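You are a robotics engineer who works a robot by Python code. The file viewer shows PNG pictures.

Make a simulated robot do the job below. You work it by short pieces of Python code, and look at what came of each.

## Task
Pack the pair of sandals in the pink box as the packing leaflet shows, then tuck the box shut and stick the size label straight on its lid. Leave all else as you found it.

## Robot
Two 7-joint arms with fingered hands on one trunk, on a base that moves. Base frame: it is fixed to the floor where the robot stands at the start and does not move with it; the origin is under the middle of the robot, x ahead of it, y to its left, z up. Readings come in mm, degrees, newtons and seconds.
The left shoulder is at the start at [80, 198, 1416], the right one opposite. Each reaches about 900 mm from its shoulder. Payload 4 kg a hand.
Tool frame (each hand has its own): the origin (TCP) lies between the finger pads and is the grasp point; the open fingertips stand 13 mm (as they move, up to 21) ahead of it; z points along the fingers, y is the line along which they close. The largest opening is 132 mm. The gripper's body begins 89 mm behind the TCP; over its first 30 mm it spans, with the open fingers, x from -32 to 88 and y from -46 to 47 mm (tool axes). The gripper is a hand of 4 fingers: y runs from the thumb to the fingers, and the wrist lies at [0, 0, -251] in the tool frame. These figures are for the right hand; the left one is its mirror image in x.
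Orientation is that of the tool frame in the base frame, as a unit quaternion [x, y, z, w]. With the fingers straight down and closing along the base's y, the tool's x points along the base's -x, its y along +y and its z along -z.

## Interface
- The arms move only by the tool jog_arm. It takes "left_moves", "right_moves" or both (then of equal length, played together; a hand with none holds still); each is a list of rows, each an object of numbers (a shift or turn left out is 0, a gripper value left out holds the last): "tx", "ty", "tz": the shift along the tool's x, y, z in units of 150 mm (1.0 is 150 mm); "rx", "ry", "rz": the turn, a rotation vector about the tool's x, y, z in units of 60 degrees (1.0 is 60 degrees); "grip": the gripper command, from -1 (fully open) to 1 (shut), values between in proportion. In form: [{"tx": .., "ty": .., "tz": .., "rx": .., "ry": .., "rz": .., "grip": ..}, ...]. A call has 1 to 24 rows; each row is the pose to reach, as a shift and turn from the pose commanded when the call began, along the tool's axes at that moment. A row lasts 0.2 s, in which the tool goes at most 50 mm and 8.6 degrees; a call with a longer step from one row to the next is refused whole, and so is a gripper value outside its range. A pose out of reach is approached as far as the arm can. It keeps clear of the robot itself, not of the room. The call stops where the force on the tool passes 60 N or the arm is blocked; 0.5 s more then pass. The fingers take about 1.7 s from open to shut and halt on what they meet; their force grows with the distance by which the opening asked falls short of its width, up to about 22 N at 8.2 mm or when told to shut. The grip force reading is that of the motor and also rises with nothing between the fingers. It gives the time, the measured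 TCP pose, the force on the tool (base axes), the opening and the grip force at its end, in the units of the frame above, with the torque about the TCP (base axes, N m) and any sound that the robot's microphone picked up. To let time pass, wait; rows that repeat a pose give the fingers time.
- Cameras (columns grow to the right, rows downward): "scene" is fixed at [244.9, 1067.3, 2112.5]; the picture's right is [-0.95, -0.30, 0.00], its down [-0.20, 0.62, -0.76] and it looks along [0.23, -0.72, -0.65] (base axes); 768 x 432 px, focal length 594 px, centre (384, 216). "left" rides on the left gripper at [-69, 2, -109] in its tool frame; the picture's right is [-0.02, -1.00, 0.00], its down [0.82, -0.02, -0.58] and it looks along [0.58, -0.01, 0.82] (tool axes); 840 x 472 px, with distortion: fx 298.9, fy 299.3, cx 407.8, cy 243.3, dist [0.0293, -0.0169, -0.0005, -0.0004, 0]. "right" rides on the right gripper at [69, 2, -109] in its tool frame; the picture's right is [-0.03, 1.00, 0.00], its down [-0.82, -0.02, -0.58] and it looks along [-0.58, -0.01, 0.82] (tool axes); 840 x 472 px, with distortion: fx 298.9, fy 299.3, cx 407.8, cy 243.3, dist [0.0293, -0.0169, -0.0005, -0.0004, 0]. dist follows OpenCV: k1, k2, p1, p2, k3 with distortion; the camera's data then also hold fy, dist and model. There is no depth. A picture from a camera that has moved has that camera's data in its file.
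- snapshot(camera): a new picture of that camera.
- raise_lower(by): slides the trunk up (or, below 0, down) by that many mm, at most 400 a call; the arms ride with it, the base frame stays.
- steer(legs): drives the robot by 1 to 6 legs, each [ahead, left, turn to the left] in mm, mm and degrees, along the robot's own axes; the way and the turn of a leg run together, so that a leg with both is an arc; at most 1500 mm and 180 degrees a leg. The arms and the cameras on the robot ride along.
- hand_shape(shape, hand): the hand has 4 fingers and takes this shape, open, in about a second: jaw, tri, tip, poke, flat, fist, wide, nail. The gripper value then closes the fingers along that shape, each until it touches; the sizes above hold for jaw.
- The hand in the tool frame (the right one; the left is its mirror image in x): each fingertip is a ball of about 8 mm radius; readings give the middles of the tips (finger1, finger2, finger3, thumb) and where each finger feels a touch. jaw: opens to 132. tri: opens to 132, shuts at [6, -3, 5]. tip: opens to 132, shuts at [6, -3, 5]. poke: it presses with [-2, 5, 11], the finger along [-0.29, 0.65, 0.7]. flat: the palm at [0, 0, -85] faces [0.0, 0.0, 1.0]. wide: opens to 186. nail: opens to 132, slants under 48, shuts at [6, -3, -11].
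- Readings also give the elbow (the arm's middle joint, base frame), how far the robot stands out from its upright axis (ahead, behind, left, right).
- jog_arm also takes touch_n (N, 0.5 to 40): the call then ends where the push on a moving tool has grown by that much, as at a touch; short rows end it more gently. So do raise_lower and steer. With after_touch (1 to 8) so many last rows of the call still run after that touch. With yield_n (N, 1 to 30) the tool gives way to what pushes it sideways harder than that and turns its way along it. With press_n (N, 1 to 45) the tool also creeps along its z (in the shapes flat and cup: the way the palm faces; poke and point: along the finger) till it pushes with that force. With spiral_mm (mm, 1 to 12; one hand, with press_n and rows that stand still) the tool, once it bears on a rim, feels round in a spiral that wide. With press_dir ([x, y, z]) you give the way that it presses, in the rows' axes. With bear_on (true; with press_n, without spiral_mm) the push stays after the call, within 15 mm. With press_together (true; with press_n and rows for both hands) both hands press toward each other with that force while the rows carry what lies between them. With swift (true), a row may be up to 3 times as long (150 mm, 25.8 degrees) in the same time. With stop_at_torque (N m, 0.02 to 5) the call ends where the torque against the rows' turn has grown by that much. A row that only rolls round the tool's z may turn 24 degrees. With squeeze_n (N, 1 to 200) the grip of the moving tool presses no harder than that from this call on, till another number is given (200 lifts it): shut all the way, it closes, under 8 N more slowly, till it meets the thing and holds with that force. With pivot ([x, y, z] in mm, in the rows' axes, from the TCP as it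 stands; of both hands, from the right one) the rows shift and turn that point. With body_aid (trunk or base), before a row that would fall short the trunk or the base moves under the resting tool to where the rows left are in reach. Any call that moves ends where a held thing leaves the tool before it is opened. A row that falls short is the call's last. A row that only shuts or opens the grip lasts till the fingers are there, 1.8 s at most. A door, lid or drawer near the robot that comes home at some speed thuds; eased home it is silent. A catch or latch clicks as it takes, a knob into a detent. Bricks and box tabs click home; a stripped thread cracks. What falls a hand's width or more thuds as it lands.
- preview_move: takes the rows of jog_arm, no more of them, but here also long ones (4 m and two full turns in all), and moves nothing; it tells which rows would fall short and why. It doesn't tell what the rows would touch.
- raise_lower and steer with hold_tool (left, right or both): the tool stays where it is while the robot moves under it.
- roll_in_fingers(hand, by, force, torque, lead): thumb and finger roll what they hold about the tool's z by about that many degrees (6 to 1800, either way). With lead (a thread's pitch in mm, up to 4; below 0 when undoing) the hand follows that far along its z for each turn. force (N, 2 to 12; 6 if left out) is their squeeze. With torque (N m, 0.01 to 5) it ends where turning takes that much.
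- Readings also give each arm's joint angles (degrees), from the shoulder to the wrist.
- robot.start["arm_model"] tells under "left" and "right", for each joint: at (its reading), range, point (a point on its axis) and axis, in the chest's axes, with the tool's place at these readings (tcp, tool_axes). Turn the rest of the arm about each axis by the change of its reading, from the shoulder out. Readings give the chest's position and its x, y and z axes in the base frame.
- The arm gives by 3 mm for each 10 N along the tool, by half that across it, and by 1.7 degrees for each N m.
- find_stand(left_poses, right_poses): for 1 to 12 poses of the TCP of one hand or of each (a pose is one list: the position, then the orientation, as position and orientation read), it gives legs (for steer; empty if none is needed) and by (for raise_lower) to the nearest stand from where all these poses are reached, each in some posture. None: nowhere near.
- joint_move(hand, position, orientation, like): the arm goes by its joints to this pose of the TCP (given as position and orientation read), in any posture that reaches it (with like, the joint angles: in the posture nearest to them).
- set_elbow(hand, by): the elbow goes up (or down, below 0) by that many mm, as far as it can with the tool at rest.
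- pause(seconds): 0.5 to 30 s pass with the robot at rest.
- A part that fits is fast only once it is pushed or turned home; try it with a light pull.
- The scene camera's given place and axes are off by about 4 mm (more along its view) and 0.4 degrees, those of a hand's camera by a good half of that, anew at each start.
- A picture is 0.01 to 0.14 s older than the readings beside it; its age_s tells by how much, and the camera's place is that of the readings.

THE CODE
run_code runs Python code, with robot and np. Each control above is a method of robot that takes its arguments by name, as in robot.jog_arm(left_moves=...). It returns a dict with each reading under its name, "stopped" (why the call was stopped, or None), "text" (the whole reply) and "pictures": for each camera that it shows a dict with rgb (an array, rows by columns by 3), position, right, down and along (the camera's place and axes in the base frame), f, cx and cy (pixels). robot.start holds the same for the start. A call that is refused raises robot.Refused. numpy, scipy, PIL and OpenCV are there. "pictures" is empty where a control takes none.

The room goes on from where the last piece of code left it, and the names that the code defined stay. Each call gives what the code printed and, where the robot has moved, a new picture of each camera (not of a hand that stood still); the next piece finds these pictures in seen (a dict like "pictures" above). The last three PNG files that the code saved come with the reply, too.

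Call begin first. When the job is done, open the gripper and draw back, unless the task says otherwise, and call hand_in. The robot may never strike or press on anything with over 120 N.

Request:
begin()

```text
The code runs in /workdir/runs/start0.
t: 0.0
left_position: [389.5, 243.6, 986.8]
left_orientation: [0.001, 1.0, 0.0, 0.0]
left_ft_force: [-0.2, 0.0, 0.6]
left_moment: [0.01, 0.0, -0.01]
left_opening: 132.1
left_grip_force: 0.0
left_shape: jaw
left_fingertips: [[-17.8, 73.7, 4.9], [17.9, 73.4, 4.5], [18.2, -73.9, 5.2], [-18.4, -74.4, 5.2]]
left_joint angles: [8.2, -36.1, 66.3, 82.6, 60.2, -148.1, 141.9]
left_elbow: [98.8, 199.3, 1153.7]
right_position: [381.3, -73.3, 1022.4]
right_orientation: [0.001, 1.0, 0.0, -0.001]
right_ft_force: [0.2, -0.2, -0.6]
right_moment: [0.0, 0.02, -0.02]
right_opening: 131.8
right_grip_force: 0.1
right_shape: jaw
right_fingertips: [[17.5, 72.8, 4.6], [-17.6, 74.2, 5.6], [-18.0, -73.4, 5.7], [18.3, -74.2, 5.3]]
right_joint angles: [-22.3, -34.9, 73.0, 78.6, 110.1, 159.3, 42.4]
right_elbow: [111.0, -185.3, 1169.2]
trunk travel left (down, up): [-826.0, 14.0]
robot x, y, heading: [5.2, -1.1, 0.1]
stands out: [485.0, 275.0, 326.0, 307.0]
chest position: [2.4, 1.0, 1416.3]
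chest axes: [[1.0, 0.0, -0.0012], [0.0, 1.0, -0.0003], [0.0012, 0.0003, 1.0]]
at 0 s; pictures: scene, right, left
```

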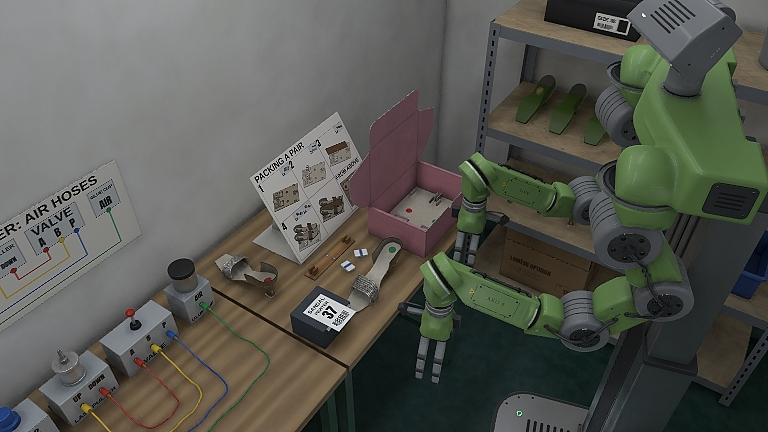

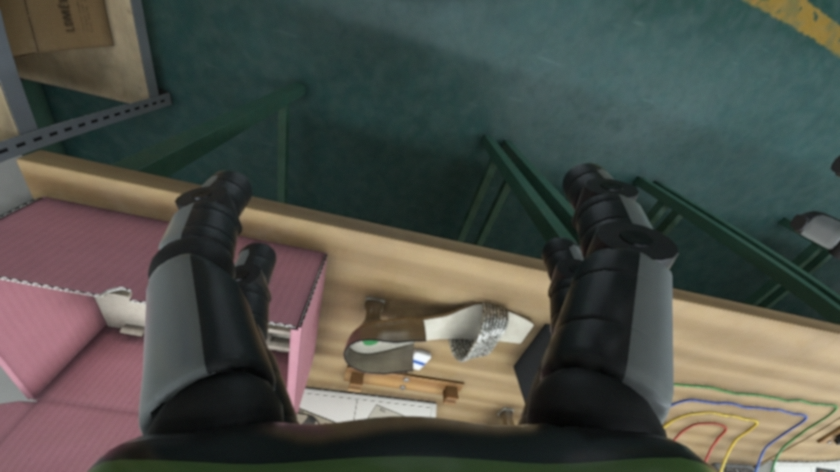

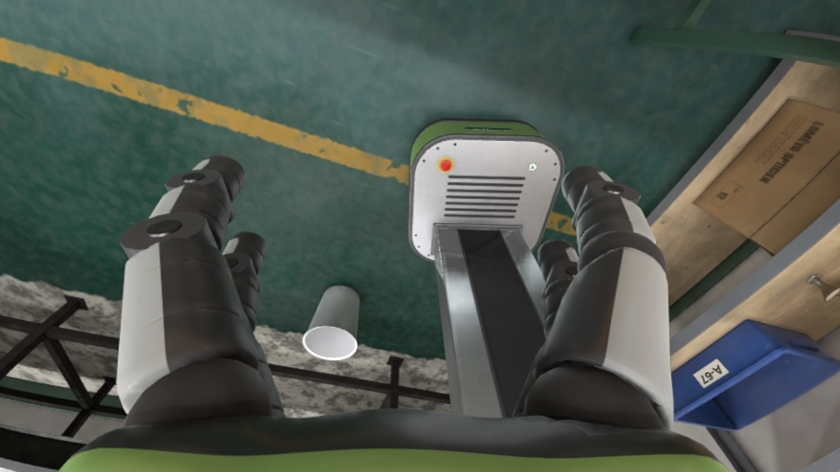

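```python
import numpy as np, cv2, json
from PIL import Image
s=robot.start
print(s.keys())
for k,v in s['pictures'].items():
    print(k,{a:b for a,b in v.items() if a!='rgb'})
print(s['arm_model'])
im=s['pictures']['scene']['rgb']
Image.fromarray(im[80:380,190:490]).resize((1200,1200),Image.LANCZOS).save('a.png')
Image.fromarray(im[100:280,240:400]).resize((1280,1440),Image.BICUBIC).save('b.png')
```

```text
dict_keys(['stopped', 'text', 't', 'left_position', 'left_orientation', 'left_ft_force', 'left_moment', 'left_opening', 'left_grip_force', 'left_shape', 'left_fingertips', 'left_joint angles', 'left_elbow', 'right_position', 'right_orientation', 'right_ft_force', 'right_moment', 'right_opening', 'right_grip_force', 'right_shape', 'right_fingertips', 'right_joint angles', 'right_elbow', 'trunk travel left (down, up)', 'robot x, y, heading', 'stands out', 'chest position', 'chest axes', 'pictures', 'arm_model'])
scene {'position': array([ 244.9, 1067.3, 2112.5]), 'right': array([-0.9541, -0.2994,  0.    ]), 'down': array([-0.196 ,  0.6245, -0.756 ]), 'along': array([ 0.2263, -0.7213, -0.6546]), 'f': 593.5, 'cx': 384.0, 'cy': 216.0, 'age_s': 0.041}
right {'position': array([ 311.8,  -71.8, 1130.6]), 'right': array([ 2.490e-02,  9.997e-01, -7.000e-04]), 'down': array([ 0.8169, -0.0199,  0.5764]), 'along': array([ 0.5762, -0.0149, -0.8172]), 'f': 298.9, 'cx': 407.8, 'cy': 243.3, 'fy': 299.3, 'dist': array([ 0.0293, -0.0169, -0.0005, -0.0004,  0.    ]), 'model': 'radial', 'age_s': 0.023}
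left {'position': array([ 457.4,  243.2, 1095.6]), 'right': array([ 2.470e-02, -9.997e-01, -3.000e-04]), 'down': array([-0.8163, -0.0203,  0.5772]), 'along': array([-0.577 , -0.0139, -0.8166]), 'f': 298.9, 'cx': 407.8, 'cy': 243.3, 'fy': 299.3, 'dist': array([ 0.0293, -0.0169, -0.0005, -0.0004,  0.    ]), 'model': 'radial', 'age_s': 0.039}
{'left': {'at': [8.24, -36.1, 66.3, 82.61, 60.19, -148.08, 141.95], 'range': [[-107.0, 107.0], [-66.0, 124.0], [-26.0, 95.0], [2.0, 147.0], [-164.0, 164.0], [-164.0, 164.0], [-172.0, 172.0]], 'point': [[78.2, 197.1, 100.3], [78.4, 197.1, 0.3], [-19.4, 183.0, -135.5], [95.1, 199.6, -262.4], [198.0, 214.5, -257.7], [387.2, 241.9, -177.0], [387.4, 242.0, -247.0]], 'axis': [[-0.0012, -0.0003, 1.0], [0.1434, -0.9897, -0.0001], [0.1434, -0.9897, -0.0001], [0.1434, -0.9897, -0.0001], [-0.9119, -0.1321, -0.3886], [-0.6833, -0.534, 0.4979], [-0.0024, -0.0012, 1.0]], 'slides': [False, False, False, False, False, False, False], 'tcp': [387.8, 242.2, -428.4], 'tool_axes': [[-1.0, 0.0005, -0.0024], [0.0005, 1.0, 0.0012], [0.0024, 0.0012, -1.0]]}, 'right': {'at': [-22.29, -34.85, 73.02, 78.65, 110.08, 159.27, 42.37], 'range': [[-107.0, 107.0], [-66.0, 124.0], [-26.0, 95.0], [2.0, 147.0], [-164.0, 164.0], [-164.0, 164.0], [-172.0, 172.0]], 'point': [[78.2, -198.0, 100.2], [78.4, -197.9, 0.2], [-10.3, -234.3, -137.8], [112.1, -184.2, -247.4], [207.7, -144.9, -235.3], [378.9, -74.7, -141.5], [379.0, -74.7, -211.5]], 'axis': [[0.0012, 0.0003, -1.0], [0.3794, -0.9252, 0.0002], [0.3794, -0.9252, 0.0002], [0.3794, -0.9252, 0.0002], [0.8252, 0.3384, 0.4522], [0.6403, 0.5838, -0.4992], [0.0012, 0.0003, -1.0]], 'slides': [False, False, False, False, False, False, False], 'tcp': [379.2, -74.7, -392.9], 'tool_axes': [[-1.0, -0.0001, -0.0012], [-0.0001, 1.0, 0.0003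], [0.0012, 0.0003, -1.0]]}}
at 0 s; pictures: a.png, b.png
```

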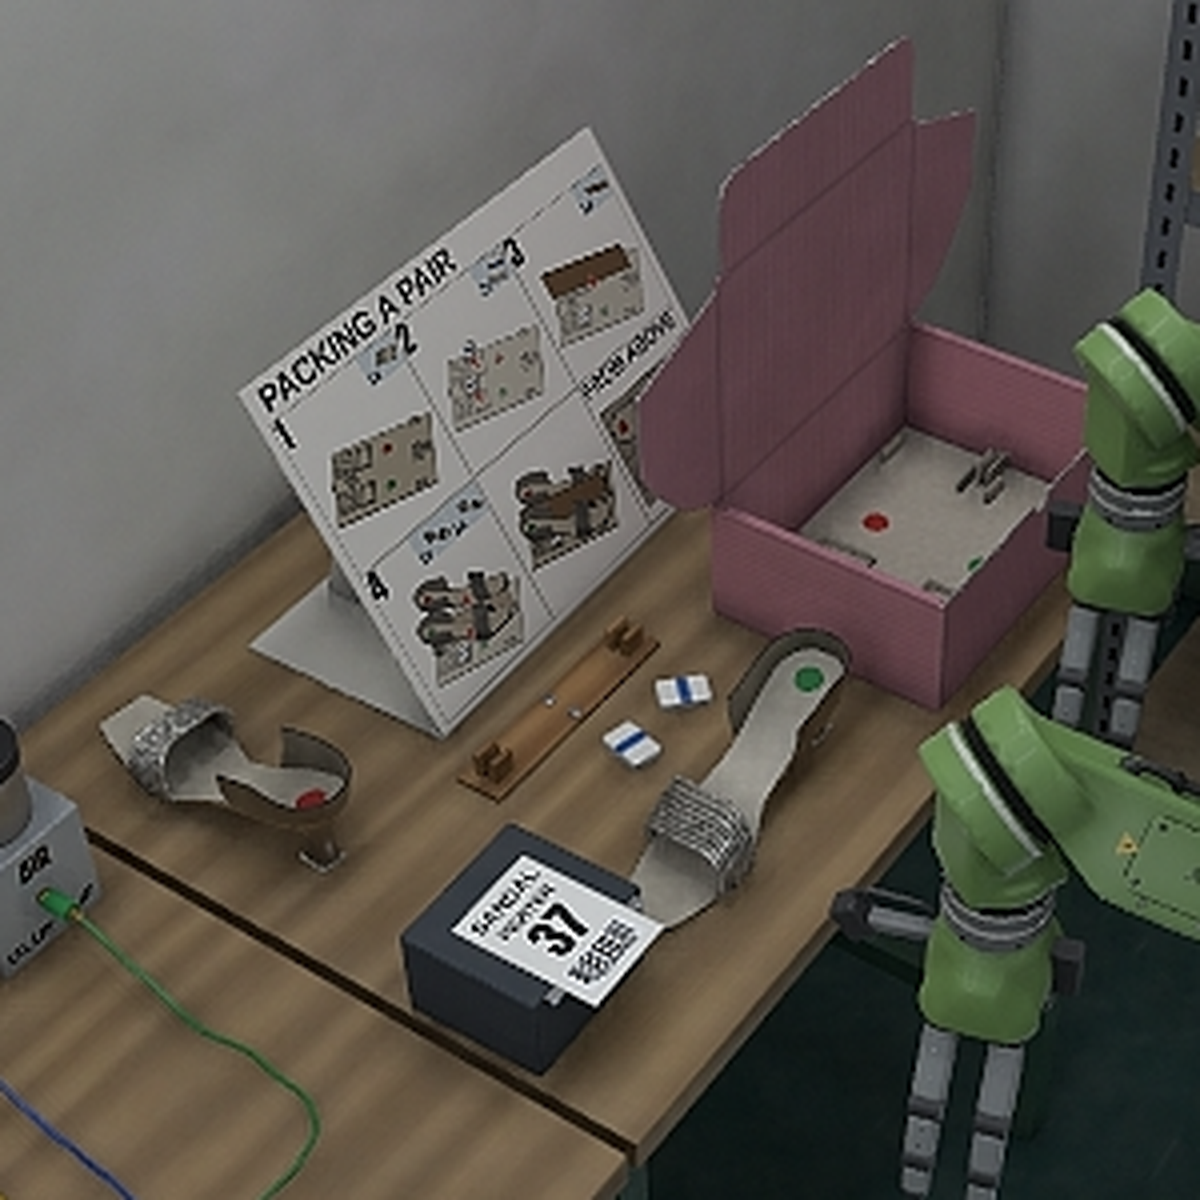

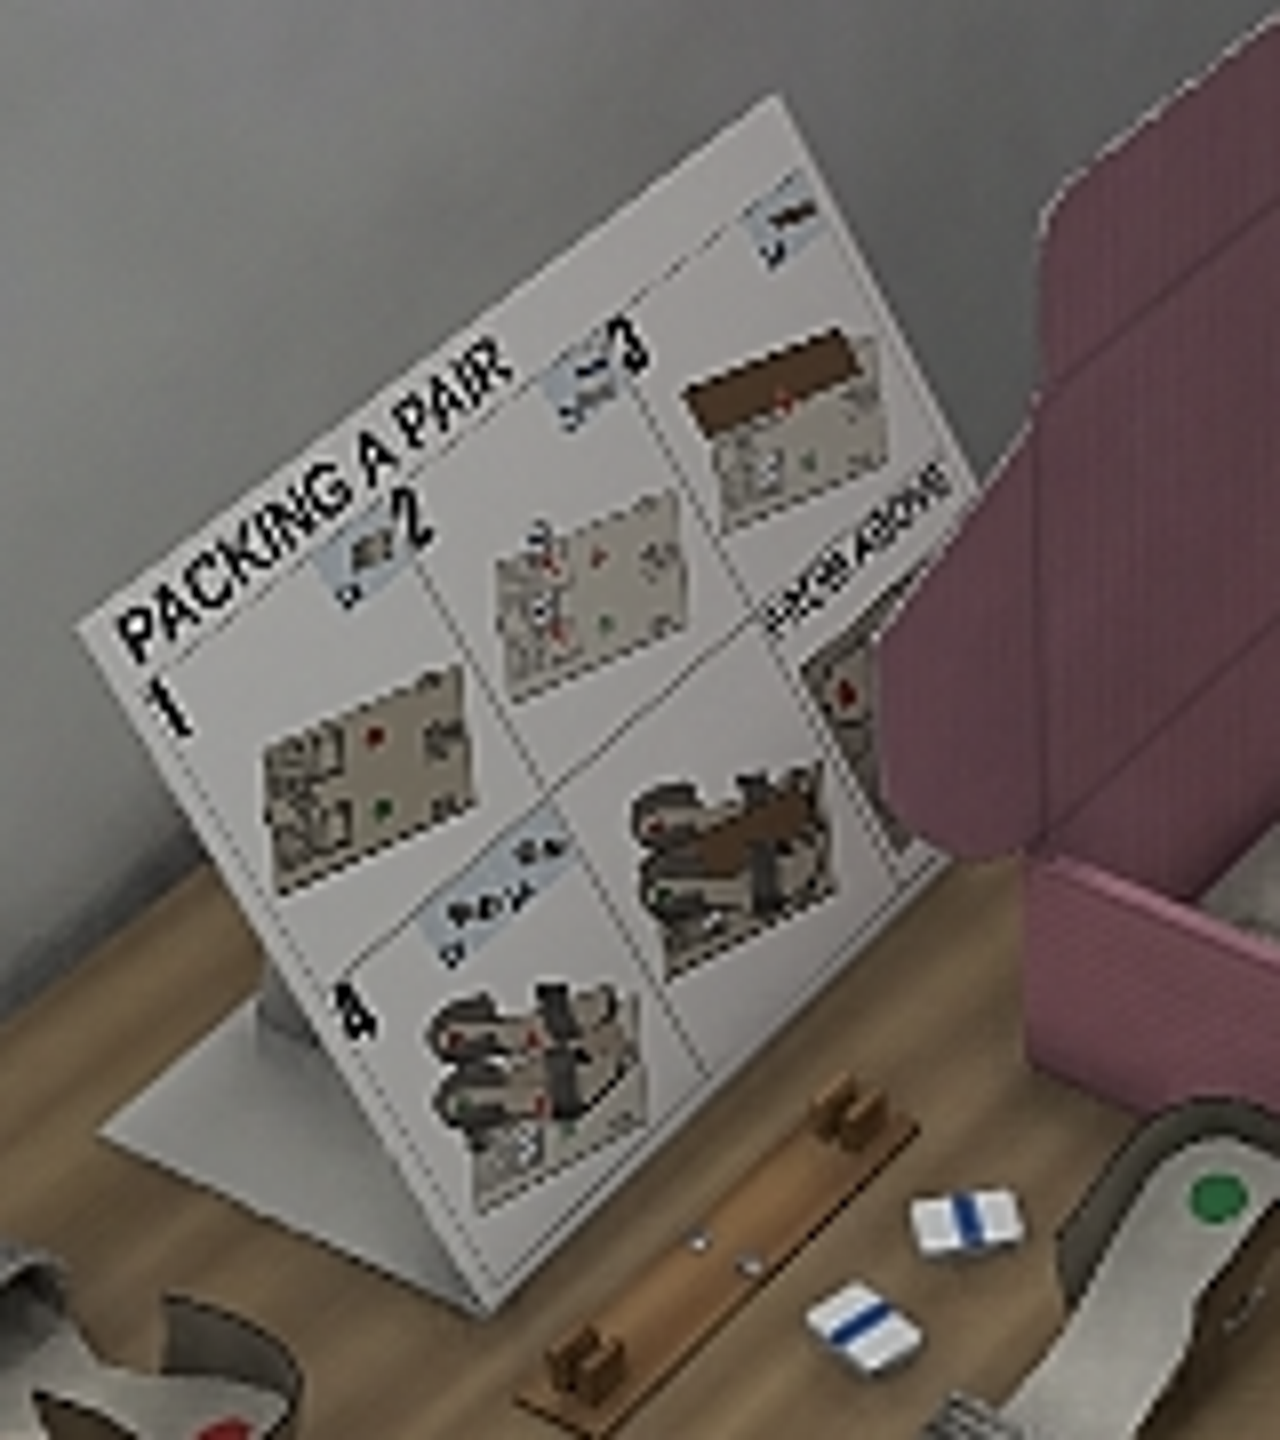

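```python
lib = r'''
import numpy as np, cv2, time, pickle
from PIL import Image, ImageDraw
from scipy.spatial.transform import Rotation as Rot
np.set_printoptions(precision=1, suppress=True, linewidth=160)
A=np.array
def unit(v):
    v=A(v,float); return v/np.linalg.norm(v)
def Kmat(c): return A([[c['f'],0,c['cx']],[0,c.get('fy',c['f']),c['cy']],[0,0,1.]])
def camR(c):
    M=np.stack([c['right'],c['down'],c['along']],1).astype(float)
    U,S,V=np.linalg.svd(M); return U@V
def ray(c,u,v):
    d=c.get('dist',None)
    d=np.zeros(5) if d is None else A(d,float)
    p=cv2.undistortPointsIter(A([[[u,v]]],float),Kmat(c),d,None,None,(3,50,1e-9))[0,0]
    return A(c['position'],float), unit(camR(c)@A([p[0],p[1],1.]))
def proj(c,P):
    P=np.atleast_2d(A(P,float)); X=(P-A(c['position']))@camR(c)
    d=c.get('dist',None)
    d=np.zeros(5) if d is None else A(d,float)
    uv,_=cv2.projectPoints(X,np.zeros(3),np.zeros(3),Kmat(c),d)
    return uv[:,0,:]
def onz(c,u,v,z):
    o,d=ray(c,u,v); return o+d*(z-o[2])/d[2]
def onplane(c,u,v,p,n):
    o,d=ray(c,u,v); return o+d*np.dot(A(p)-o,n)/np.dot(d,n)
def tri(*obs):
    M=np.zeros((3,3)); b=np.zeros(3); rs=[]
    for c,u,v in obs:
        o,d=ray(c,u,v); Q=np.eye(3)-np.outer(d,d); M+=Q; b+=Q@o; rs.append((o,Q))
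    P=np.linalg.solve(M,b)
    return P, A([np.linalg.norm(Q@(P-o)) for o,Q in rs])
def crop(c,u0,v0,u1,v1,name,s=None,grid=True,pts=None,rot=False,gamma=1.0):
    im=c['rgb'] if isinstance(c,dict) else c
    u0,v0=max(0,int(u0)),max(0,int(v0)); u1=min(im.shape[1],int(u1)); v1=min(im.shape[0],int(v1))
    if s is None: s=max(1,min(1300//(u1-u0),1000//(v1-v0)))
    sub=im[v0:v1,u0:u1]
    if gamma!=1.0: sub=(255*(sub/255.)**gamma).astype(np.uint8)
    I=Image.fromarray(sub).resize(((u1-u0)*s,(v1-v0)*s),Image.BICUBIC)
    D=ImageDraw.Draw(I)
    if grid:
        st=10 if s>=6 else (20 if s>=3 else 50)
        for u in range((u0//st+1)*st,u1,st):
            x=(u-u0+.5)*s; D.line([x,0,x,8],fill=(255,255,0)); D.text((x-8,9),str(u),fill=(255,255,0))
            for v in range((v0//st+1)*st,v1,st):
                y=(v-v0+.5)*s; D.rectangle([x-.5,y-.5,x+.5,y+.5],fill=(0,255,255))
        for v in range((v0//st+1)*st,v1,st):
            y=(v-v0+.5)*s; D.line([0,y,8,y],fill=(255,255,0)); D.text((10,y-5),str(v),fill=(255,255,0))
    if pts is not None:
        for u,v in pts:
            x=(u-u0+.5)*s;y=(v-v0+.5)*s; D.ellipse([x-3,y-3,x+3,y+3],outline=(255,0,0))
    if rot: I=I.rotate(180)
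    I.save(name)
def rectify(c,o,ex,ey,w,h,ppm,name=None,grid=0,gamma=1.0,x0=0,y0=0):
    """picture of the plane o + a*ex + b*ey (a to the right, b downward)"""
    a,b=np.meshgrid(x0+(np.arange(int(w*ppm))+.5)/ppm,y0+(np.arange(int(h*ppm))+.5)/ppm)
    P=A(o)[None]+a.reshape(-1,1)*A(ex)[None]+b.reshape(-1,1)*A(ey)[None]
    X=(P-A(c['position']))@camR(c)
    x=X[:,0]/X[:,2]; y=X[:,1]/X[:,2]
    d=c.get('dist',None); d=np.zeros(5) if d is None else d
    r2=x*x+y*y; k=1+d[0]*r2+d[1]*r2*r2
    u=(x*k+2*d[2]*x*y+d[3]*(r2+2*x*x))*c['f']+c['cx']; v=(y*k+d[2]*(r2+2*y*y)+2*d[3]*x*y)*c.get('fy',c['f'])+c['cy']
    bad=(X[:,2]<=0)|(r2>3.5); u[bad]=-10
    im=cv2.remap(c['rgb'],u.reshape(a.shape).astype(np.float32),v.reshape(a.shape).astype(np.float32),cv2.INTER_CUBIC)
    if gamma!=1.0: im=(255*(im/255.)**gamma).astype(np.uint8)
    if name: Image.fromarray(im).save(name)
    return im
ST={}
def upd(r):
    for k,v in r.items():
        if k not in('pictures',): ST[k]=v
    return r
def pose(h):
    return A(ST[h+'_position'],float), Rot.from_quat(ST[h+'_orientation']).as_matrix()
def frame(z,y):
    z=unit(z); y=A(y,float); y=unit(y-z*np.dot(y,z)); return np.stack([np.cross(y,z),y,z],1)
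def quat(R): return [float(x) for x in Rot.from_matrix(R).as_quat()]
def rv(axis,deg): return Rot.from_rotvec(unit(axis)*np.radians(deg)).as_matrix()
def g_of(mm): return float(np.clip(1-2*mm/132.,-1,1))
def mkrow(p0,R0,p,R,grip=None):
    t=R0.T@(A(p,float)-p0)/150.; r=np.degrees(Rot.from_matrix(R0.T@R).as_rotvec())/60.
    d=dict(tx=float(t[0]),ty=float(t[1]),tz=float(t[2]),rx=float(r[0]),ry=float(r[1]),rz=float(r[2]))
    if grip is not None: d['grip']=float(grip)
    return d
def interp(p0,R0,p,R,step=30,astep=7):
    w=Rot.from_matrix(R0.T@R).as_rotvec()
    n=int(max(1,np.ceil(np.linalg.norm(A(p)-p0)/step),np.ceil(np.degrees(np.linalg.norm(w))/astep)))
    return [(p0+(A(p,float)-p0)*i/n, R0@Rot.from_rotvec(w*i/n).as_matrix()) for i in range(1,n+1)]
'''
open('lib.py','w').write(lib); exec(lib)
upd(robot.start)
P0=robot.start['pictures']; sc=P0['scene']; rc=P0['right']
print('green',tri((sc,391.5,249.5),(rc,371,343)))
print('boxcorner bottom',tri((sc,425,257),(rc,326,254)))
print('boxcorner top',tri((sc,426,231),(rc,299,328)))
for z in (800,830,850):
  print(z)
  for n,(u,v) in dict(tabcorner=(349,367),tabedge=(455,245),leafBL=(301,264),leafBR=(358,207),sandR=(250,278),label=(325,320),strip0=(310,276),strip1=(350,238),boxBL=(368,232),wall=(267,208)).items(): print(n,onz(sc,u,v,z))
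```

```text
green (array([ 595. , -118.6,  917.8]), array([3., 3.]))
boxcorner bottom (array([ 505. , -164.3,  869.9]), array([2.6, 2.6]))
boxcorner top (array([ 505.8, -164.7,  970.9]), array([0.4, 0.4]))
800
tabcorner [605.6 223.1 800. ]
tabedge [ 439.7 -311.8  800. ]
leafBL [875.6 -86.1 800. ]
leafBR [ 798.2 -397.4  800. ]
sandR [998.7  14.4 800. ]
label [723.2  96.6 800. ]
strip0 [829.3 -47.4 800. ]
strip1 [ 771.2 -242.2  800. ]
boxBL [ 724.8 -286.9  800. ]
wall [1094.4 -298.8  800. ]
830
tabcorner [597.3 242.4 830. ]
tabedge [ 435.2 -280.3  830. ]
leafBL [861.2 -59.7 830. ]
leafBR [ 785.5 -363.9  830. ]
sandR [981.4  38.4 830. ]
label [712.3 118.7 830. ]
strip0 [815.9 -21.9 830. ]
strip1 [ 759.2 -212.2  830. ]
boxBL [ 713.8 -256.   830. ]
wall [1075.  -267.6  830. ]
850
tabcorner [591.8 255.2 850. ]
tabedge [ 432.2 -259.3  850. ]
leafBL [851.5 -42.1 850. ]
leafBR [ 777.1 -341.6  850. ]
sandR [969.9  54.5 850. ]
label [705.  133.5 850. ]
strip0 [807.  -5. 850.]
strip1 [ 751.2 -192.3  850. ]
boxBL [ 706.5 -235.3  850. ]
wall [1062.  -246.8  850. ]
at 0 s; pictures: none, as the robot has not moved
```

```python
lib2=r'''
PIC={}
def brief(r,h=None):
    out=[]
    if r.get('stopped'): out.append('STOPPED: '+str(r['stopped']))
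    for hh in (['left','right'] if h is None else [h]):
        if hh+'_position' in r:
            p,R=pose(hh)
            out.append(f"{hh} p={p} z={np.round(R[:,2],3).tolist()} y={np.round(R[:,1],3).tolist()} F={r.get(hh+'_ft_force')} M={r.get(hh+'_moment')} open={r.get(hh+'_opening')} gf={r.get(hh+'_grip_force')}")
    for k in r:
        if k not in KNOWN and k not in ('pictures',): out.append(f"{k}: {r[k]}")
    print(' | '.join(out))
KNOWN=set(robot.start.keys())
def jog(h,rows,quiet=False,**kw):
    r=upd(robot.jog_arm(**{h+'_moves':rows},**kw))
    if not quiet: brief(r,h)
    return r
def path(h,poses,grip=None,quiet=False,**kw):
    p0,R0=pose(h); r=None
    for i in range(0,len(poses),24):
        ch=poses[i:i+24]
        r=jog(h,[mkrow(p0,R0,p,R,grip) for p,R in ch],quiet=True,**kw)
        if r.get('stopped'): break
        p0,R0=ch[-1]
    if not quiet: brief(r,h)
    return r
def go(h,p=None,R=None,grip=None,step=30,astep=7,**kw):
    p0,R0=pose(h)
    p=p0 if p is None else A(p,float); R=R0 if R is None else R
    return path(h,interp(p0,R0,p,R,step,astep),grip,**kw)
def rel(h,d,step=20,grip=None,**kw):
    p0,R0=pose(h); return go(h,p0+A(d,float),R0,grip,step,**kw)
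def grip(h,mm,n=1,**kw):
    return jog(h,[dict(grip=g_of(mm))]*n,**kw)
def prev(h,p,R,via=()):
    p0,R0=pose(h)
    rows=[mkrow(p0,R0,a,b) for a,b in list(via)+[(p,R)]]
    r=robot.preview_move(**{h+'_moves':rows}); print(r['text']); return r
def snap(c,name=None):
    r=robot.snapshot(camera=c); pic=r['pictures'][c]
    if name:
        PIC[name]=pic; pickle.dump(pic,open(name+'.pkl','wb'))
    return pic
def keep(name,c):
    PIC[name]=seen[c]; pickle.dump(seen[c],open(name+'.pkl','wb')); return seen[c]
def shape(h,s):
    r=upd(robot.hand_shape(shape=s,hand=h)); brief(r,h); return r
def jm(h,p,R,like=None):
    kw={} if like is None else dict(like=list(like))
    r=upd(robot.joint_move(hand=h,position=[float(x) for x in p],orientation=quat(R),**kw)); brief(r,h); return r
Z=A([0,0,1.])
'''
open('lib2.py','w').write(lib2); exec(lib2)
PIC['sc0']=sc; PIC['r0']=rc
U=unit([0.955,-0.296,0]); V=np.cross(Z,U)
R=frame(-Z,V)
prev('right',[480,-80,1180],R)
```

```text
right hand would fall short: row 1 (row 1: joint 3, 6 at its end (1 is at the shoulder); short by 104.0 mm and 10.0 degrees; no clear posture reaches the last pose from here; it does with the base -71.0 mm ahead and 71.0 to the left; it does with the tool turned by [7.0, -13.0, 0.0] degrees about the base axes; with body_aid the robot looks for a place from which the rows are in reach)
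right fingertips at the last pose, as now bent (base frame): [[483.0, -5.0, 1176.0], [518.0, -15.0, 1176.0], [474.0, -157.0, 1176.0], [440.0, -146.0, 1176.0]]
at 0 s; pictures: scene
```

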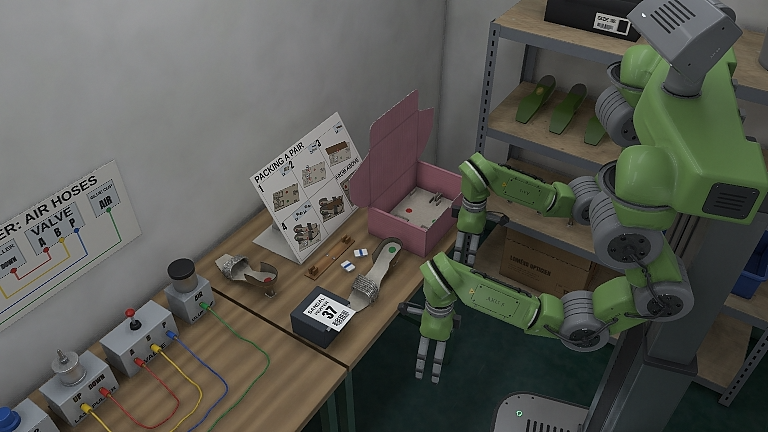

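```python
lib3=r'''
from scipy.optimize import least_squares
AM=robot.start['arm_model']
def rod(a,t):
    K=A([[0,-a[2],a[1]],[a[2],0,-a[0]],[-a[1],a[0],0]]); return np.eye(3)+np.sin(t)*K+(1-np.cos(t))*K@K
_M={h:dict(ax=[unit(a) for a in AM[h]['axis']],pt=A(AM[h]['point']),at=A(AM[h]['at']),rg=A(AM[h]['range']),tcp=A(AM[h]['tcp']),R=A(AM[h]['tool_axes']).T) for h in('left','right')}
def chest():
    return A(ST['chest position'],float), A(ST['chest axes'],float).T
def fk(h,q,ch=None,full=False):
    m=_M[h]; R=np.eye(3); t=np.zeros(3); pts=[];axs=[]
    for i in range(7):
        pts.append(R@m['pt'][i]+t); axs.append(R@m['ax'][i])
        Ri=rod(m['ax'][i],np.radians(q[i]-m['at'][i])); t=t+R@(m['pt'][i]-Ri@m['pt'][i]); R=R@Ri
    c,C=chest() if ch is None else ch
    p=c+C@(R@m['tcp']+t); Rt=C@R@m['R']
    if full: return p,Rt,A(pts)@C.T+c,A(axs)@C.T
    return p,Rt
def ik(h,p,R,q0=None,ch=None,it=80,margin=2):
    m=_M[h]; q=A(ST[h+'_joint angles'] if q0 is None else q0,float).copy()
    lo=m['rg'][:,0]+margin; hi=m['rg'][:,1]-margin
    for k in range(it):
        pp,RR,pts,axs=fk(h,q,ch,True)
        e=np.r_[(A(p)-pp)/300,Rot.from_matrix(R@RR.T).as_rotvec()]
        if np.linalg.norm(e)<1e-3: break
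        J=np.vstack([np.cross(axs,pp-pts).T/300,axs.T])
        free=np.ones(7)
        for _ in range(3):
            Jf=J*free; dq=Jf.T@np.linalg.solve(Jf@Jf.T+2e-3*np.eye(6),e)
            blk=((q<=lo+1e-6)&(dq<0))|((q>=hi-1e-6)&(dq>0))
            if not blk.any(): break
            free[blk]=0
        n=np.abs(dq).max()
        if n>0.3: dq*=0.3/n
        q=np.clip(q+np.degrees(dq),lo,hi)
    return q,np.linalg.norm(e[:3])*300,np.degrees(np.linalg.norm(e[3:]))
def iks(h,p,R,ch=None,n=12,seed=0):
    rng=np.random.default_rng(seed); m=_M[h]; out=[]
    for i in range(n):
        q0=None if i==0 else rng.uniform(m['rg'][:,0],m['rg'][:,1])*0.8
        q,e,a=ik(h,p,R,q0,ch)
        if e<1 and a<0.5: out.append(q)
    return out
def mg(h,q):
    m=_M[h]; return float(np.minimum(q-m['rg'][:,0],m['rg'][:,1]-q).min())
def campose(h,p,R):
    o=A([69 if h=='right' else -69,2,-109.]); al=A([-.58 if h=='right' else .58,-.01,.82])
    return A(p)+R@o,R@unit(al)
def tool_for_cam(h,cpos,target,y):
    """tool pose such that the camera at cpos looks at target; y = rough tool y axis"""
    al=unit(A(target,float)-A(cpos,float)); F=frame(al,y)
    ang=35.2 if h=='right' else -35.2
    R=F@rv([0,1,0],ang)
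    o=A([69 if h=='right' else -69,2,-109.])
    return A(cpos,float)-R@o,R
'''
open('lib3.py','w').write(lib3); exec(lib3)
for h in('left','right'): print(fk(h,ST[h+'_joint angles']),pose(h))
# leaflet plane guess
BL=onz(sc,301,264,872); BR=onz(sc,362,204,872); print(BL,BR)
for n,(u,v) in dict(TL=(249.6,177.6),TR=(337,111.5)).items():
    B=BL if n=='TL' else BR
    print(n,onplane(sc,u,v,B,V))
for n,(u,v) in dict(lidTL=(370.5,125),lidTR=(416.5,89),hingeL=(369,206),hingeR=(418,160)).items():
    print(n,onplane(sc,u,v,onz(sc,369,206,970),U))
p,R=tool_for_cam('right',[600,-110,1200],[880,-200,980],V)
print(p,R,campose('right',p,R)); print(ik('right',p,R))
```

```text
(array([389.6, 242.9, 987.3]), array([[-1.,  0.,  0.],
       [ 0.,  1.,  0.],
       [-0.,  0., -1.]])) (array([389.5, 243.6, 986.8]), array([[-1.,  0.,  0.],
       [ 0.,  1.,  0.],
       [ 0.,  0., -1.]]))
(array([ 380.5,  -73.8, 1022.3]), array([[-1.,  0., -0.],
       [ 0.,  1., -0.],
       [ 0., -0., -1.]])) (array([ 381.3,  -73.3, 1022.4]), array([[-1.,  0., -0.],
       [ 0.,  1.,  0.],
       [ 0., -0., -1.]]))
[841.  -22.8 872. ] [ 760.4 -335.3  872. ]
TL [ 990.1  -69.  1120.7]
TR [ 839.4 -359.8 1191. ]
lidTL [ 692.2 -236.  1246. ]
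lidTR [ 623.2 -458.7 1249.5]
hingeL [ 696.6 -221.9  970. ]
hingeR [ 615.1 -484.9  977.2]
[ 693.9 -142.3 1117.7] [[-0.9  0.3  0.3]
 [ 0.3  1.  -0.1]
 [-0.3 -0.  -1. ]] (array([ 600., -110., 1200.]), array([ 0.8, -0.3, -0.6]))
(array([ -8.4,  33.3,  32.9,  52.7, 125.7, 128.5,  66.9]), np.float64(0.11980766930758238), np.float64(0.012030737930791369))
at 0 s; pictures: none, as the robot has not moved
```

```python
def T(u,v,z): return U*u+V*v+Z*z
def toT(P): P=A(P,float); return np.stack([P@U,P@V,P@Z],-1)
p,R=tool_for_cam('right',T(480,130,1230),T(760,100,950),V)
print(toT(p),R); print(ik('right',p,R)); prev('right',p,R)
p0,R0=pose('right')
mid=A([440,-60,1080.])
prev('right',mid,R)
```

```text
[ 566.2  118.3 1134.7] [[-0.9  0.3  0.1]
 [ 0.3  0.9 -0.1]
 [-0.2 -0.1 -1. ]]
(array([-20.3,  14.1,  62.2,  46.2, 101.1, 158.4,  56.4]), np.float64(0.17240941050275355), np.float64(0.0037119069167386915))
every row is in reach
right fingertips at the last pose, as now bent (base frame): [[584.0, 19.0, 1124.0], [618.0, 8.0, 1130.0], [567.0, -131.0, 1138.0], [533.0, -119.0, 1132.0]]
every row is in reach
right fingertips at the last pose, as now bent (base frame): [[449.0, 14.0, 1069.0], [482.0, 2.0, 1075.0], [431.0, -137.0, 1083.0], [398.0, -125.0, 1077.0]]
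at 0 s; pictures: scene
```

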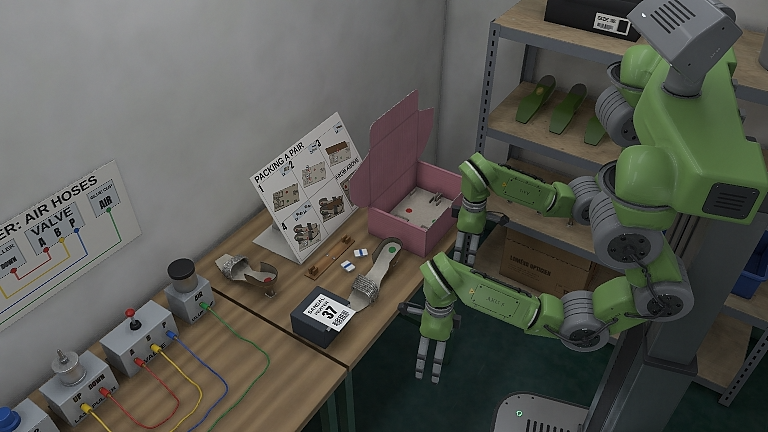

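```python
go('right',p,R)
shape('right','wide')
c=snap('right','r1')
crop(c,0,0,840,472,'a.png',s=2,grid=False,rot=True)
```

```text
right p=[ 575.   -55.5 1136.1] z=[0.141, -0.108, -0.984] y=[0.344, 0.937, -0.053] F=[0.4, -0.3, -0.4] M=[-0.01, -0.01, 0.01] open=131.8 gf=0.1 | right joints allow a turn about the tool's z of: [120.0, -250.0]
right p=[ 574.6  -55.6 1136.3] z=[0.141, -0.108, -0.984] y=[0.344, 0.937, -0.053] F=[0.0, 0.8, 1.0] M=[0.01, 0.01, -0.01] open=184.0 gf=0.0
at 4 s; pictures: scene, right, a.png
```

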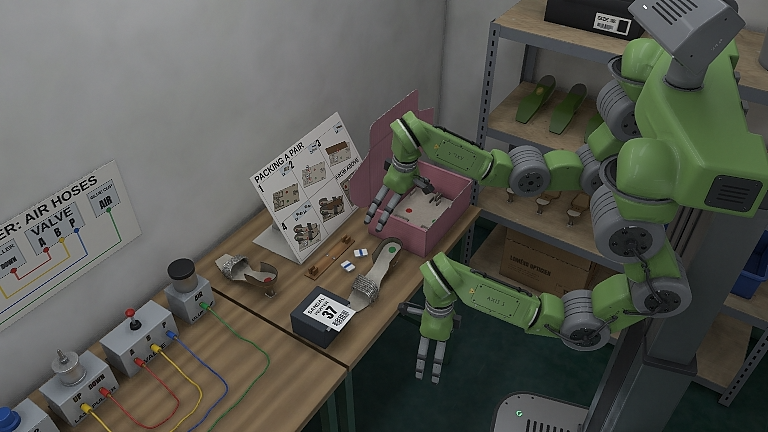

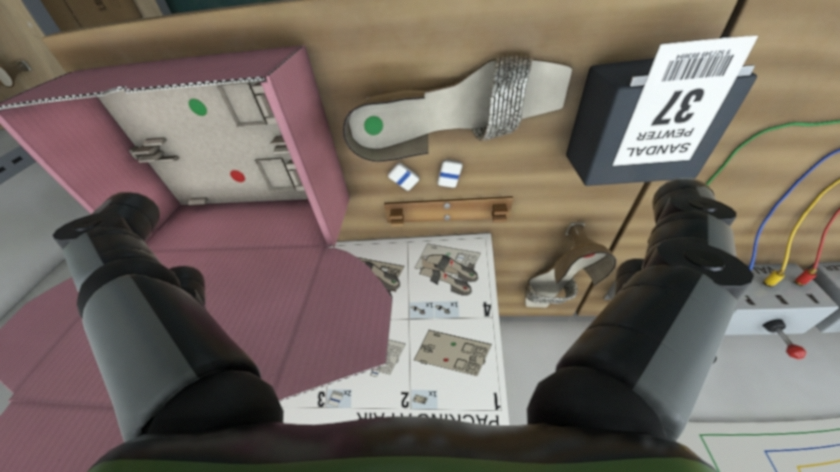

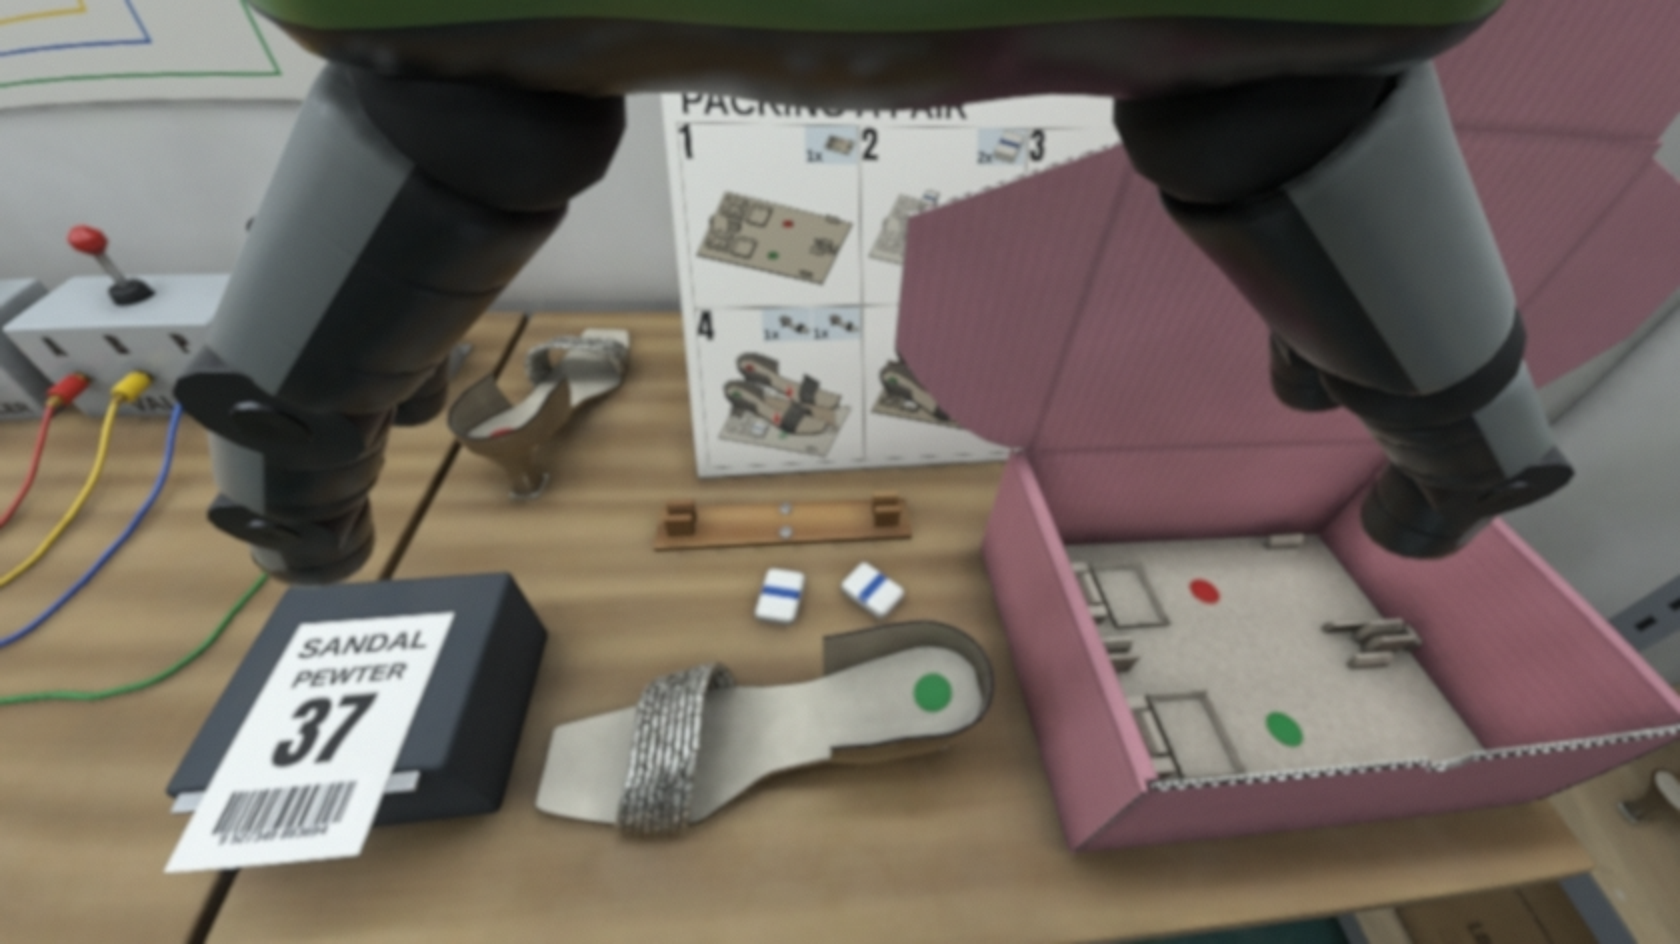

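```python
c=PIC['r1']
for n,a,b in [('leafBL',(301,264),(490,234)),('green',(391.5,249.5),(373.5,125.5)),('boxFLb',(425,257),(302,47)),('boxFLt',(426,231),(265,79)),('hingeL',(369,206),(331,246)),('reddot',(409,210.3),(237.5,176)),('sach1',(348,266),(450,174)),('sach2',(360.5,252.7),(403.5,177)),('labelFL',(339,331.5),(757,36.5)),('labelFR',(356,312),(660,44)),('labelBL',(302.7,312.5),(690,160)),('labelBR',(320.5,293.7),(613,165))]:
    P,e=tri((sc,*a),(c,*b)); print(n,toT(P),e)
p,R=tool_for_cam('right',T(500,-140,1220),T(640,-140,900),V)
print(toT(p),R,ik('right',p,R))
pl,Rl=tool_for_cam('left',T(640,230,1150),T(880,130,1000),-V)
print(toT(pl),Rl,iks('left',pl,Rl))
```

```text
leafBL [819.8 220.2 866.4] [4.8 4.8]
green [607.6  65.2 917.6] [6.3 6.3]
boxFLb [545.1 -17.  851.2] [8.9 8.9]
boxFLt [547.  -18.2 954.8] [8.1 8.1]
hingeL [721.    8.9 988.5] [2.9 2.9]
reddot [ 660.  -110.3  920.4] [6.7 6.7]
sach1 [700.5 151.6 869.9] [6. 6.]
sach2 [701.8  87.8 871.7] [5.6 5.6]
labelFL [546.3 390.5 926.9] [6.9 6.9]
labelFR [549.  315.9 926.1] [6.7 6.7]
labelBL [657.9 395.7 929.7] [5.8 5.8]
labelBR [660.1 320.4 930.5] [5.4 5.4]
[ 545.7 -142.  1099.4] [[-0.9  0.3 -0.2]
 [ 0.3  1.   0.1]
 [ 0.2 -0.  -1. ]] (array([ 14.5,  -4. ,  92.7,  17.3, 108.2, 162. ,  20.5]), np.float64(0.07997246188183069), np.float64(0.014175208115407735))
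[ 740.2  189.  1079.8] [[ 0.8 -0.5  0.3]
 [-0.4 -0.8 -0.4]
 [ 0.4  0.2 -0.9]] [array([-13.3,  77.1,  -7.9,  16. ,  40.9, -78.2, -91.1]), array([-13.3,  77.1,  -7.9,  16. ,  40.9, -78.1, -91.1]), array([-13.3,  78.8, -12.8,  19.9,  41.1, -79.2, -90.5]), array([-13.3,  77.1,  -8. ,  16. ,  40.9, -78.1, -91.1]), array([-13.3,  79.8, -15.6,  22.3,  41.3, -79.7, -90.1])]
at 4 s; pictures: none, as the robot has not moved
```

```python
lc=P0['left']; PIC['l0']=lc
for n,c,(u,v) in [('shelfpost',rc,(170,100)),('leg1',rc,(304,88)),('leg2',rc,(487,137)),('leg3',rc,(502,142)),('shelfpostL',lc,(783,58)),('cup',lc,(340,295)),('baseFL',lc,(415,125)),('baseFR',lc,(540,125))]:
    P=onz(c,u,v,0); print(n,P,toT(P))
print(onz(sc,718,420,0),toT(onz(sc,718,420,0)))
for z in (1200,1300,1400,1500): print(z,onz(sc,492,20,z),toT(onz(sc,492,20,z)),toT(onz(sc,625,55,z)))
crop(sc,430,0,768,432,'a.png',s=3)
```

```text
shelfpost [ 489.6 -892.     0. ] [ 731.7 -707.     0. ]
leg1 [ 462.  -425.7    0. ] [ 567.4 -269.8    0. ]
leg2 [637.6 211.4   0. ] [546.4 390.7   0. ]
leg3 [657.4 269.4   0. ] [548.1 451.9   0. ]
shelfpostL [ 423.5 -937.6    0. ] [ 682.1 -770.2    0. ]
cup [-647.8  562.2    0. ] [-785.2  345.2    0. ]
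baseFL [189.4 211.7   0. ] [118.2 258.3   0. ]
baseFR [ 198.7 -224.     0. ] [ 256.1 -155.1    0. ]
[-628.3 -492.4    0. ] [-454.4 -656.4    0. ]
1200 [  509.5 -1145.8  1200. ] [ 825.9 -943.6 1200. ] [ 317.1 -935.9 1200. ]
1300 [ 480.5 -903.3 1300. ] [ 726.4 -720.5 1300. ] [ 273.3 -713.7 1300. ]
1400 [ 451.5 -660.8 1400. ] [ 626.9 -497.5 1400. ] [ 229.6 -491.4 1400. ]
1500 [ 422.5 -418.2 1500. ] [ 527.4 -274.4 1500. ] [ 185.8 -269.2 1500. ]
at 4 s; pictures: a.png
```

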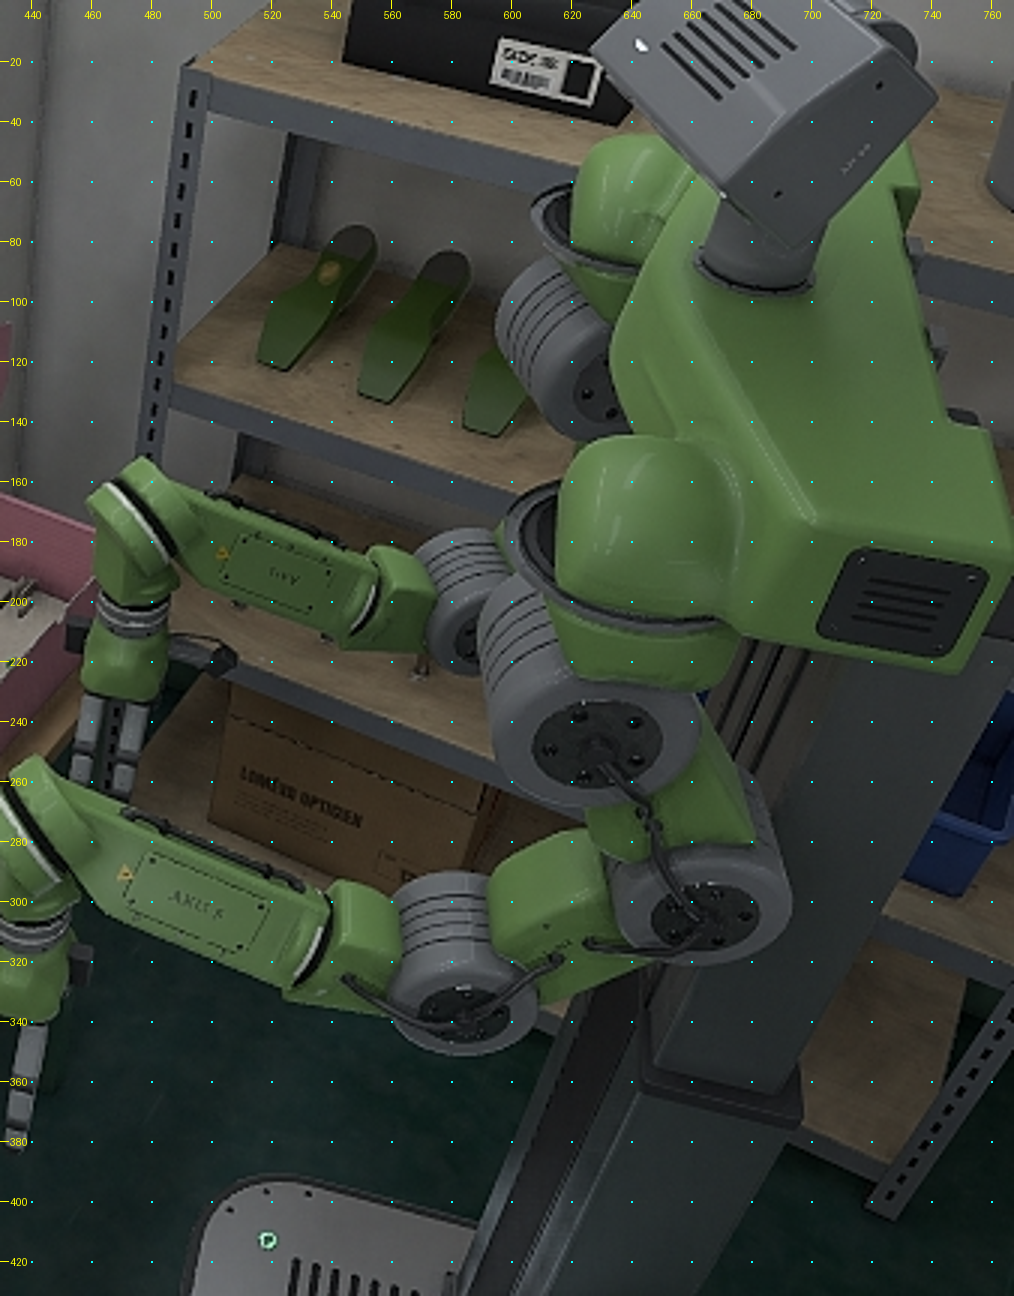

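```python
Rd=frame(unit([0.15,0,-1]),[0,1,0])
go('right',[450,-200,1110],Rd)
Rl1=frame(unit([0.15,0,-1]),[0,-1,0])
print(ik('left',[450,260,1100],Rd))
go('left',[450,260,1080],Rd)
print(ST['left_joint angles'],ST.get("left joints allow a turn about the tool's z of"))
```

```text
right p=[ 450.7 -199.2 1106.9] z=[0.15, 0.002, -0.989] y=[-0.0, 1.0, 0.002] F=[-0.4, 0.3, -0.2] M=[-0.04, 0.0, 0.01] open=183.7 gf=0.0 | right joints allow a turn about the tool's z of: [150.0, -200.0]
(array([  10.6,  -29.8,   78.9,   76. ,   71.4, -159. ,  150. ]), np.float64(0.008480311438719105), np.float64(0.0007174382544943662))
left p=[ 449.1  257.8 1081.1] z=[0.152, -0.002, -0.988] y=[0.0, 1.0, -0.002] F=[0.5, 0.0, 0.1] M=[0.02, 0.0, -0.02] open=132.1 gf=0.1 | left joints allow a turn about the tool's z of: [320.0, -30.0]
[10.5, -33.9, 81.4, 73.0, 60.7, -146.3, 139.1] [320.0, -30.0]
at 8 s; pictures: scene, right, left
```

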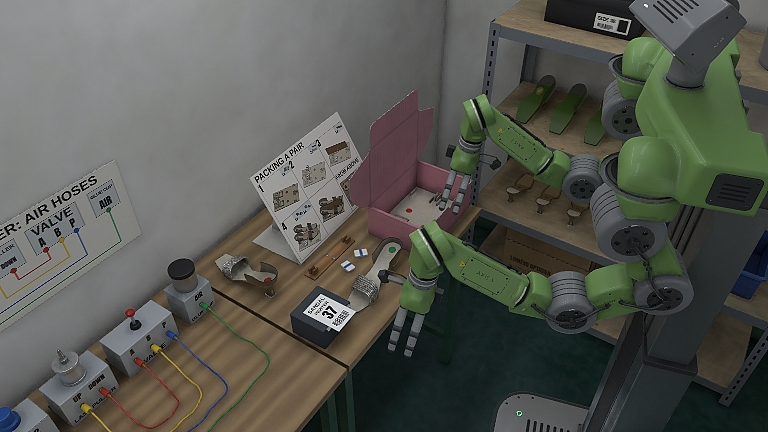

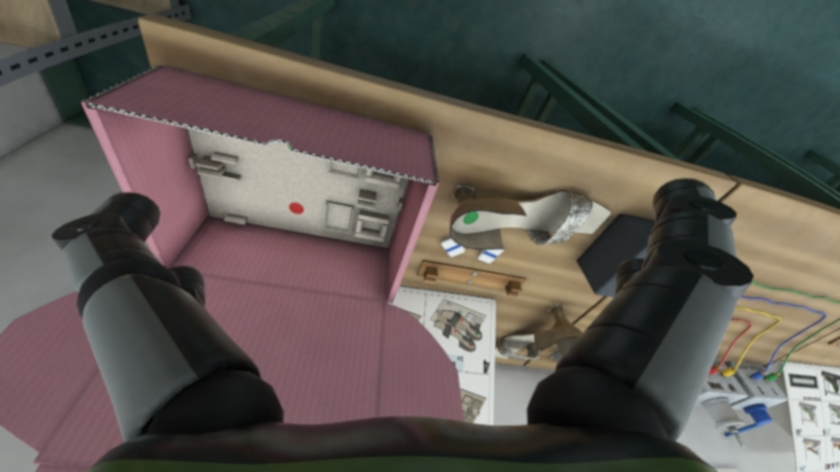

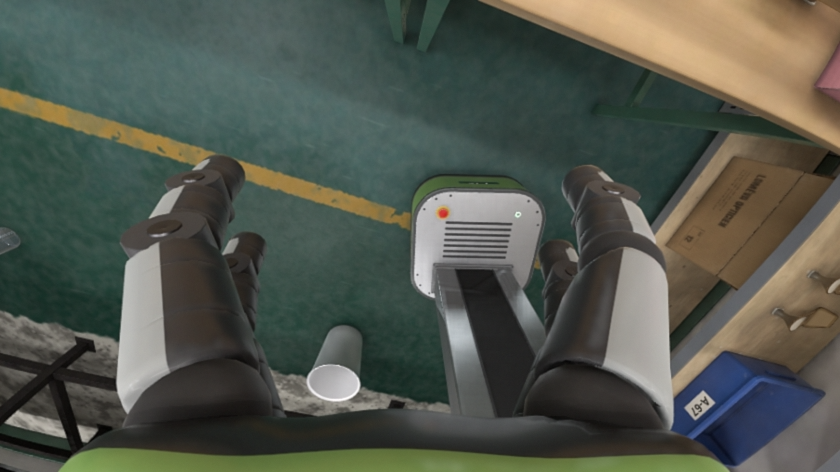

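```python
def roll(h,deg,**kw):
    n=int(np.ceil(abs(deg)/15))
    return jog(h,[dict(rz=deg*i/n/60) for i in range(1,n+1)],**kw)
roll('left',180)
r=upd(robot.steer(legs=[[0,0,-17.2],[110,50,0]])); brief(r); print(ST['robot x, y, heading'],toT(ST['chest position']))
```

```text
left p=[ 449.3  258.5 1081.9] z=[0.154, 0.004, -0.988] y=[0.0, -1.0, -0.004] F=[0.1, 0.6, 0.2] M=[0.03, -0.03, 0.02] open=132.1 gf=0.0 | left joints allow a turn about the tool's z of: [140.0, -50.0]
left p=[ 629.   128.3 1079.2] z=[0.143, -0.04, -0.989] y=[-0.295, -0.955, -0.004] F=[0.2, -0.5, 0.1] M=[-0.02, 0.02, -0.01] open=132.1 gf=0.0 | right p=[ 493.2 -309.5 1107.6] z=[0.14, -0.046, -0.989] y=[0.299, 0.954, -0.002] F=[0.6, 0.1, 0.0] M=[-0.02, -0.04, 0.0] open=183.7 gf=0.0
[119.1, 17.5, -17.5] [ 115.5   52.9 1432. ]
at 13 s; pictures: scene, right, left
```

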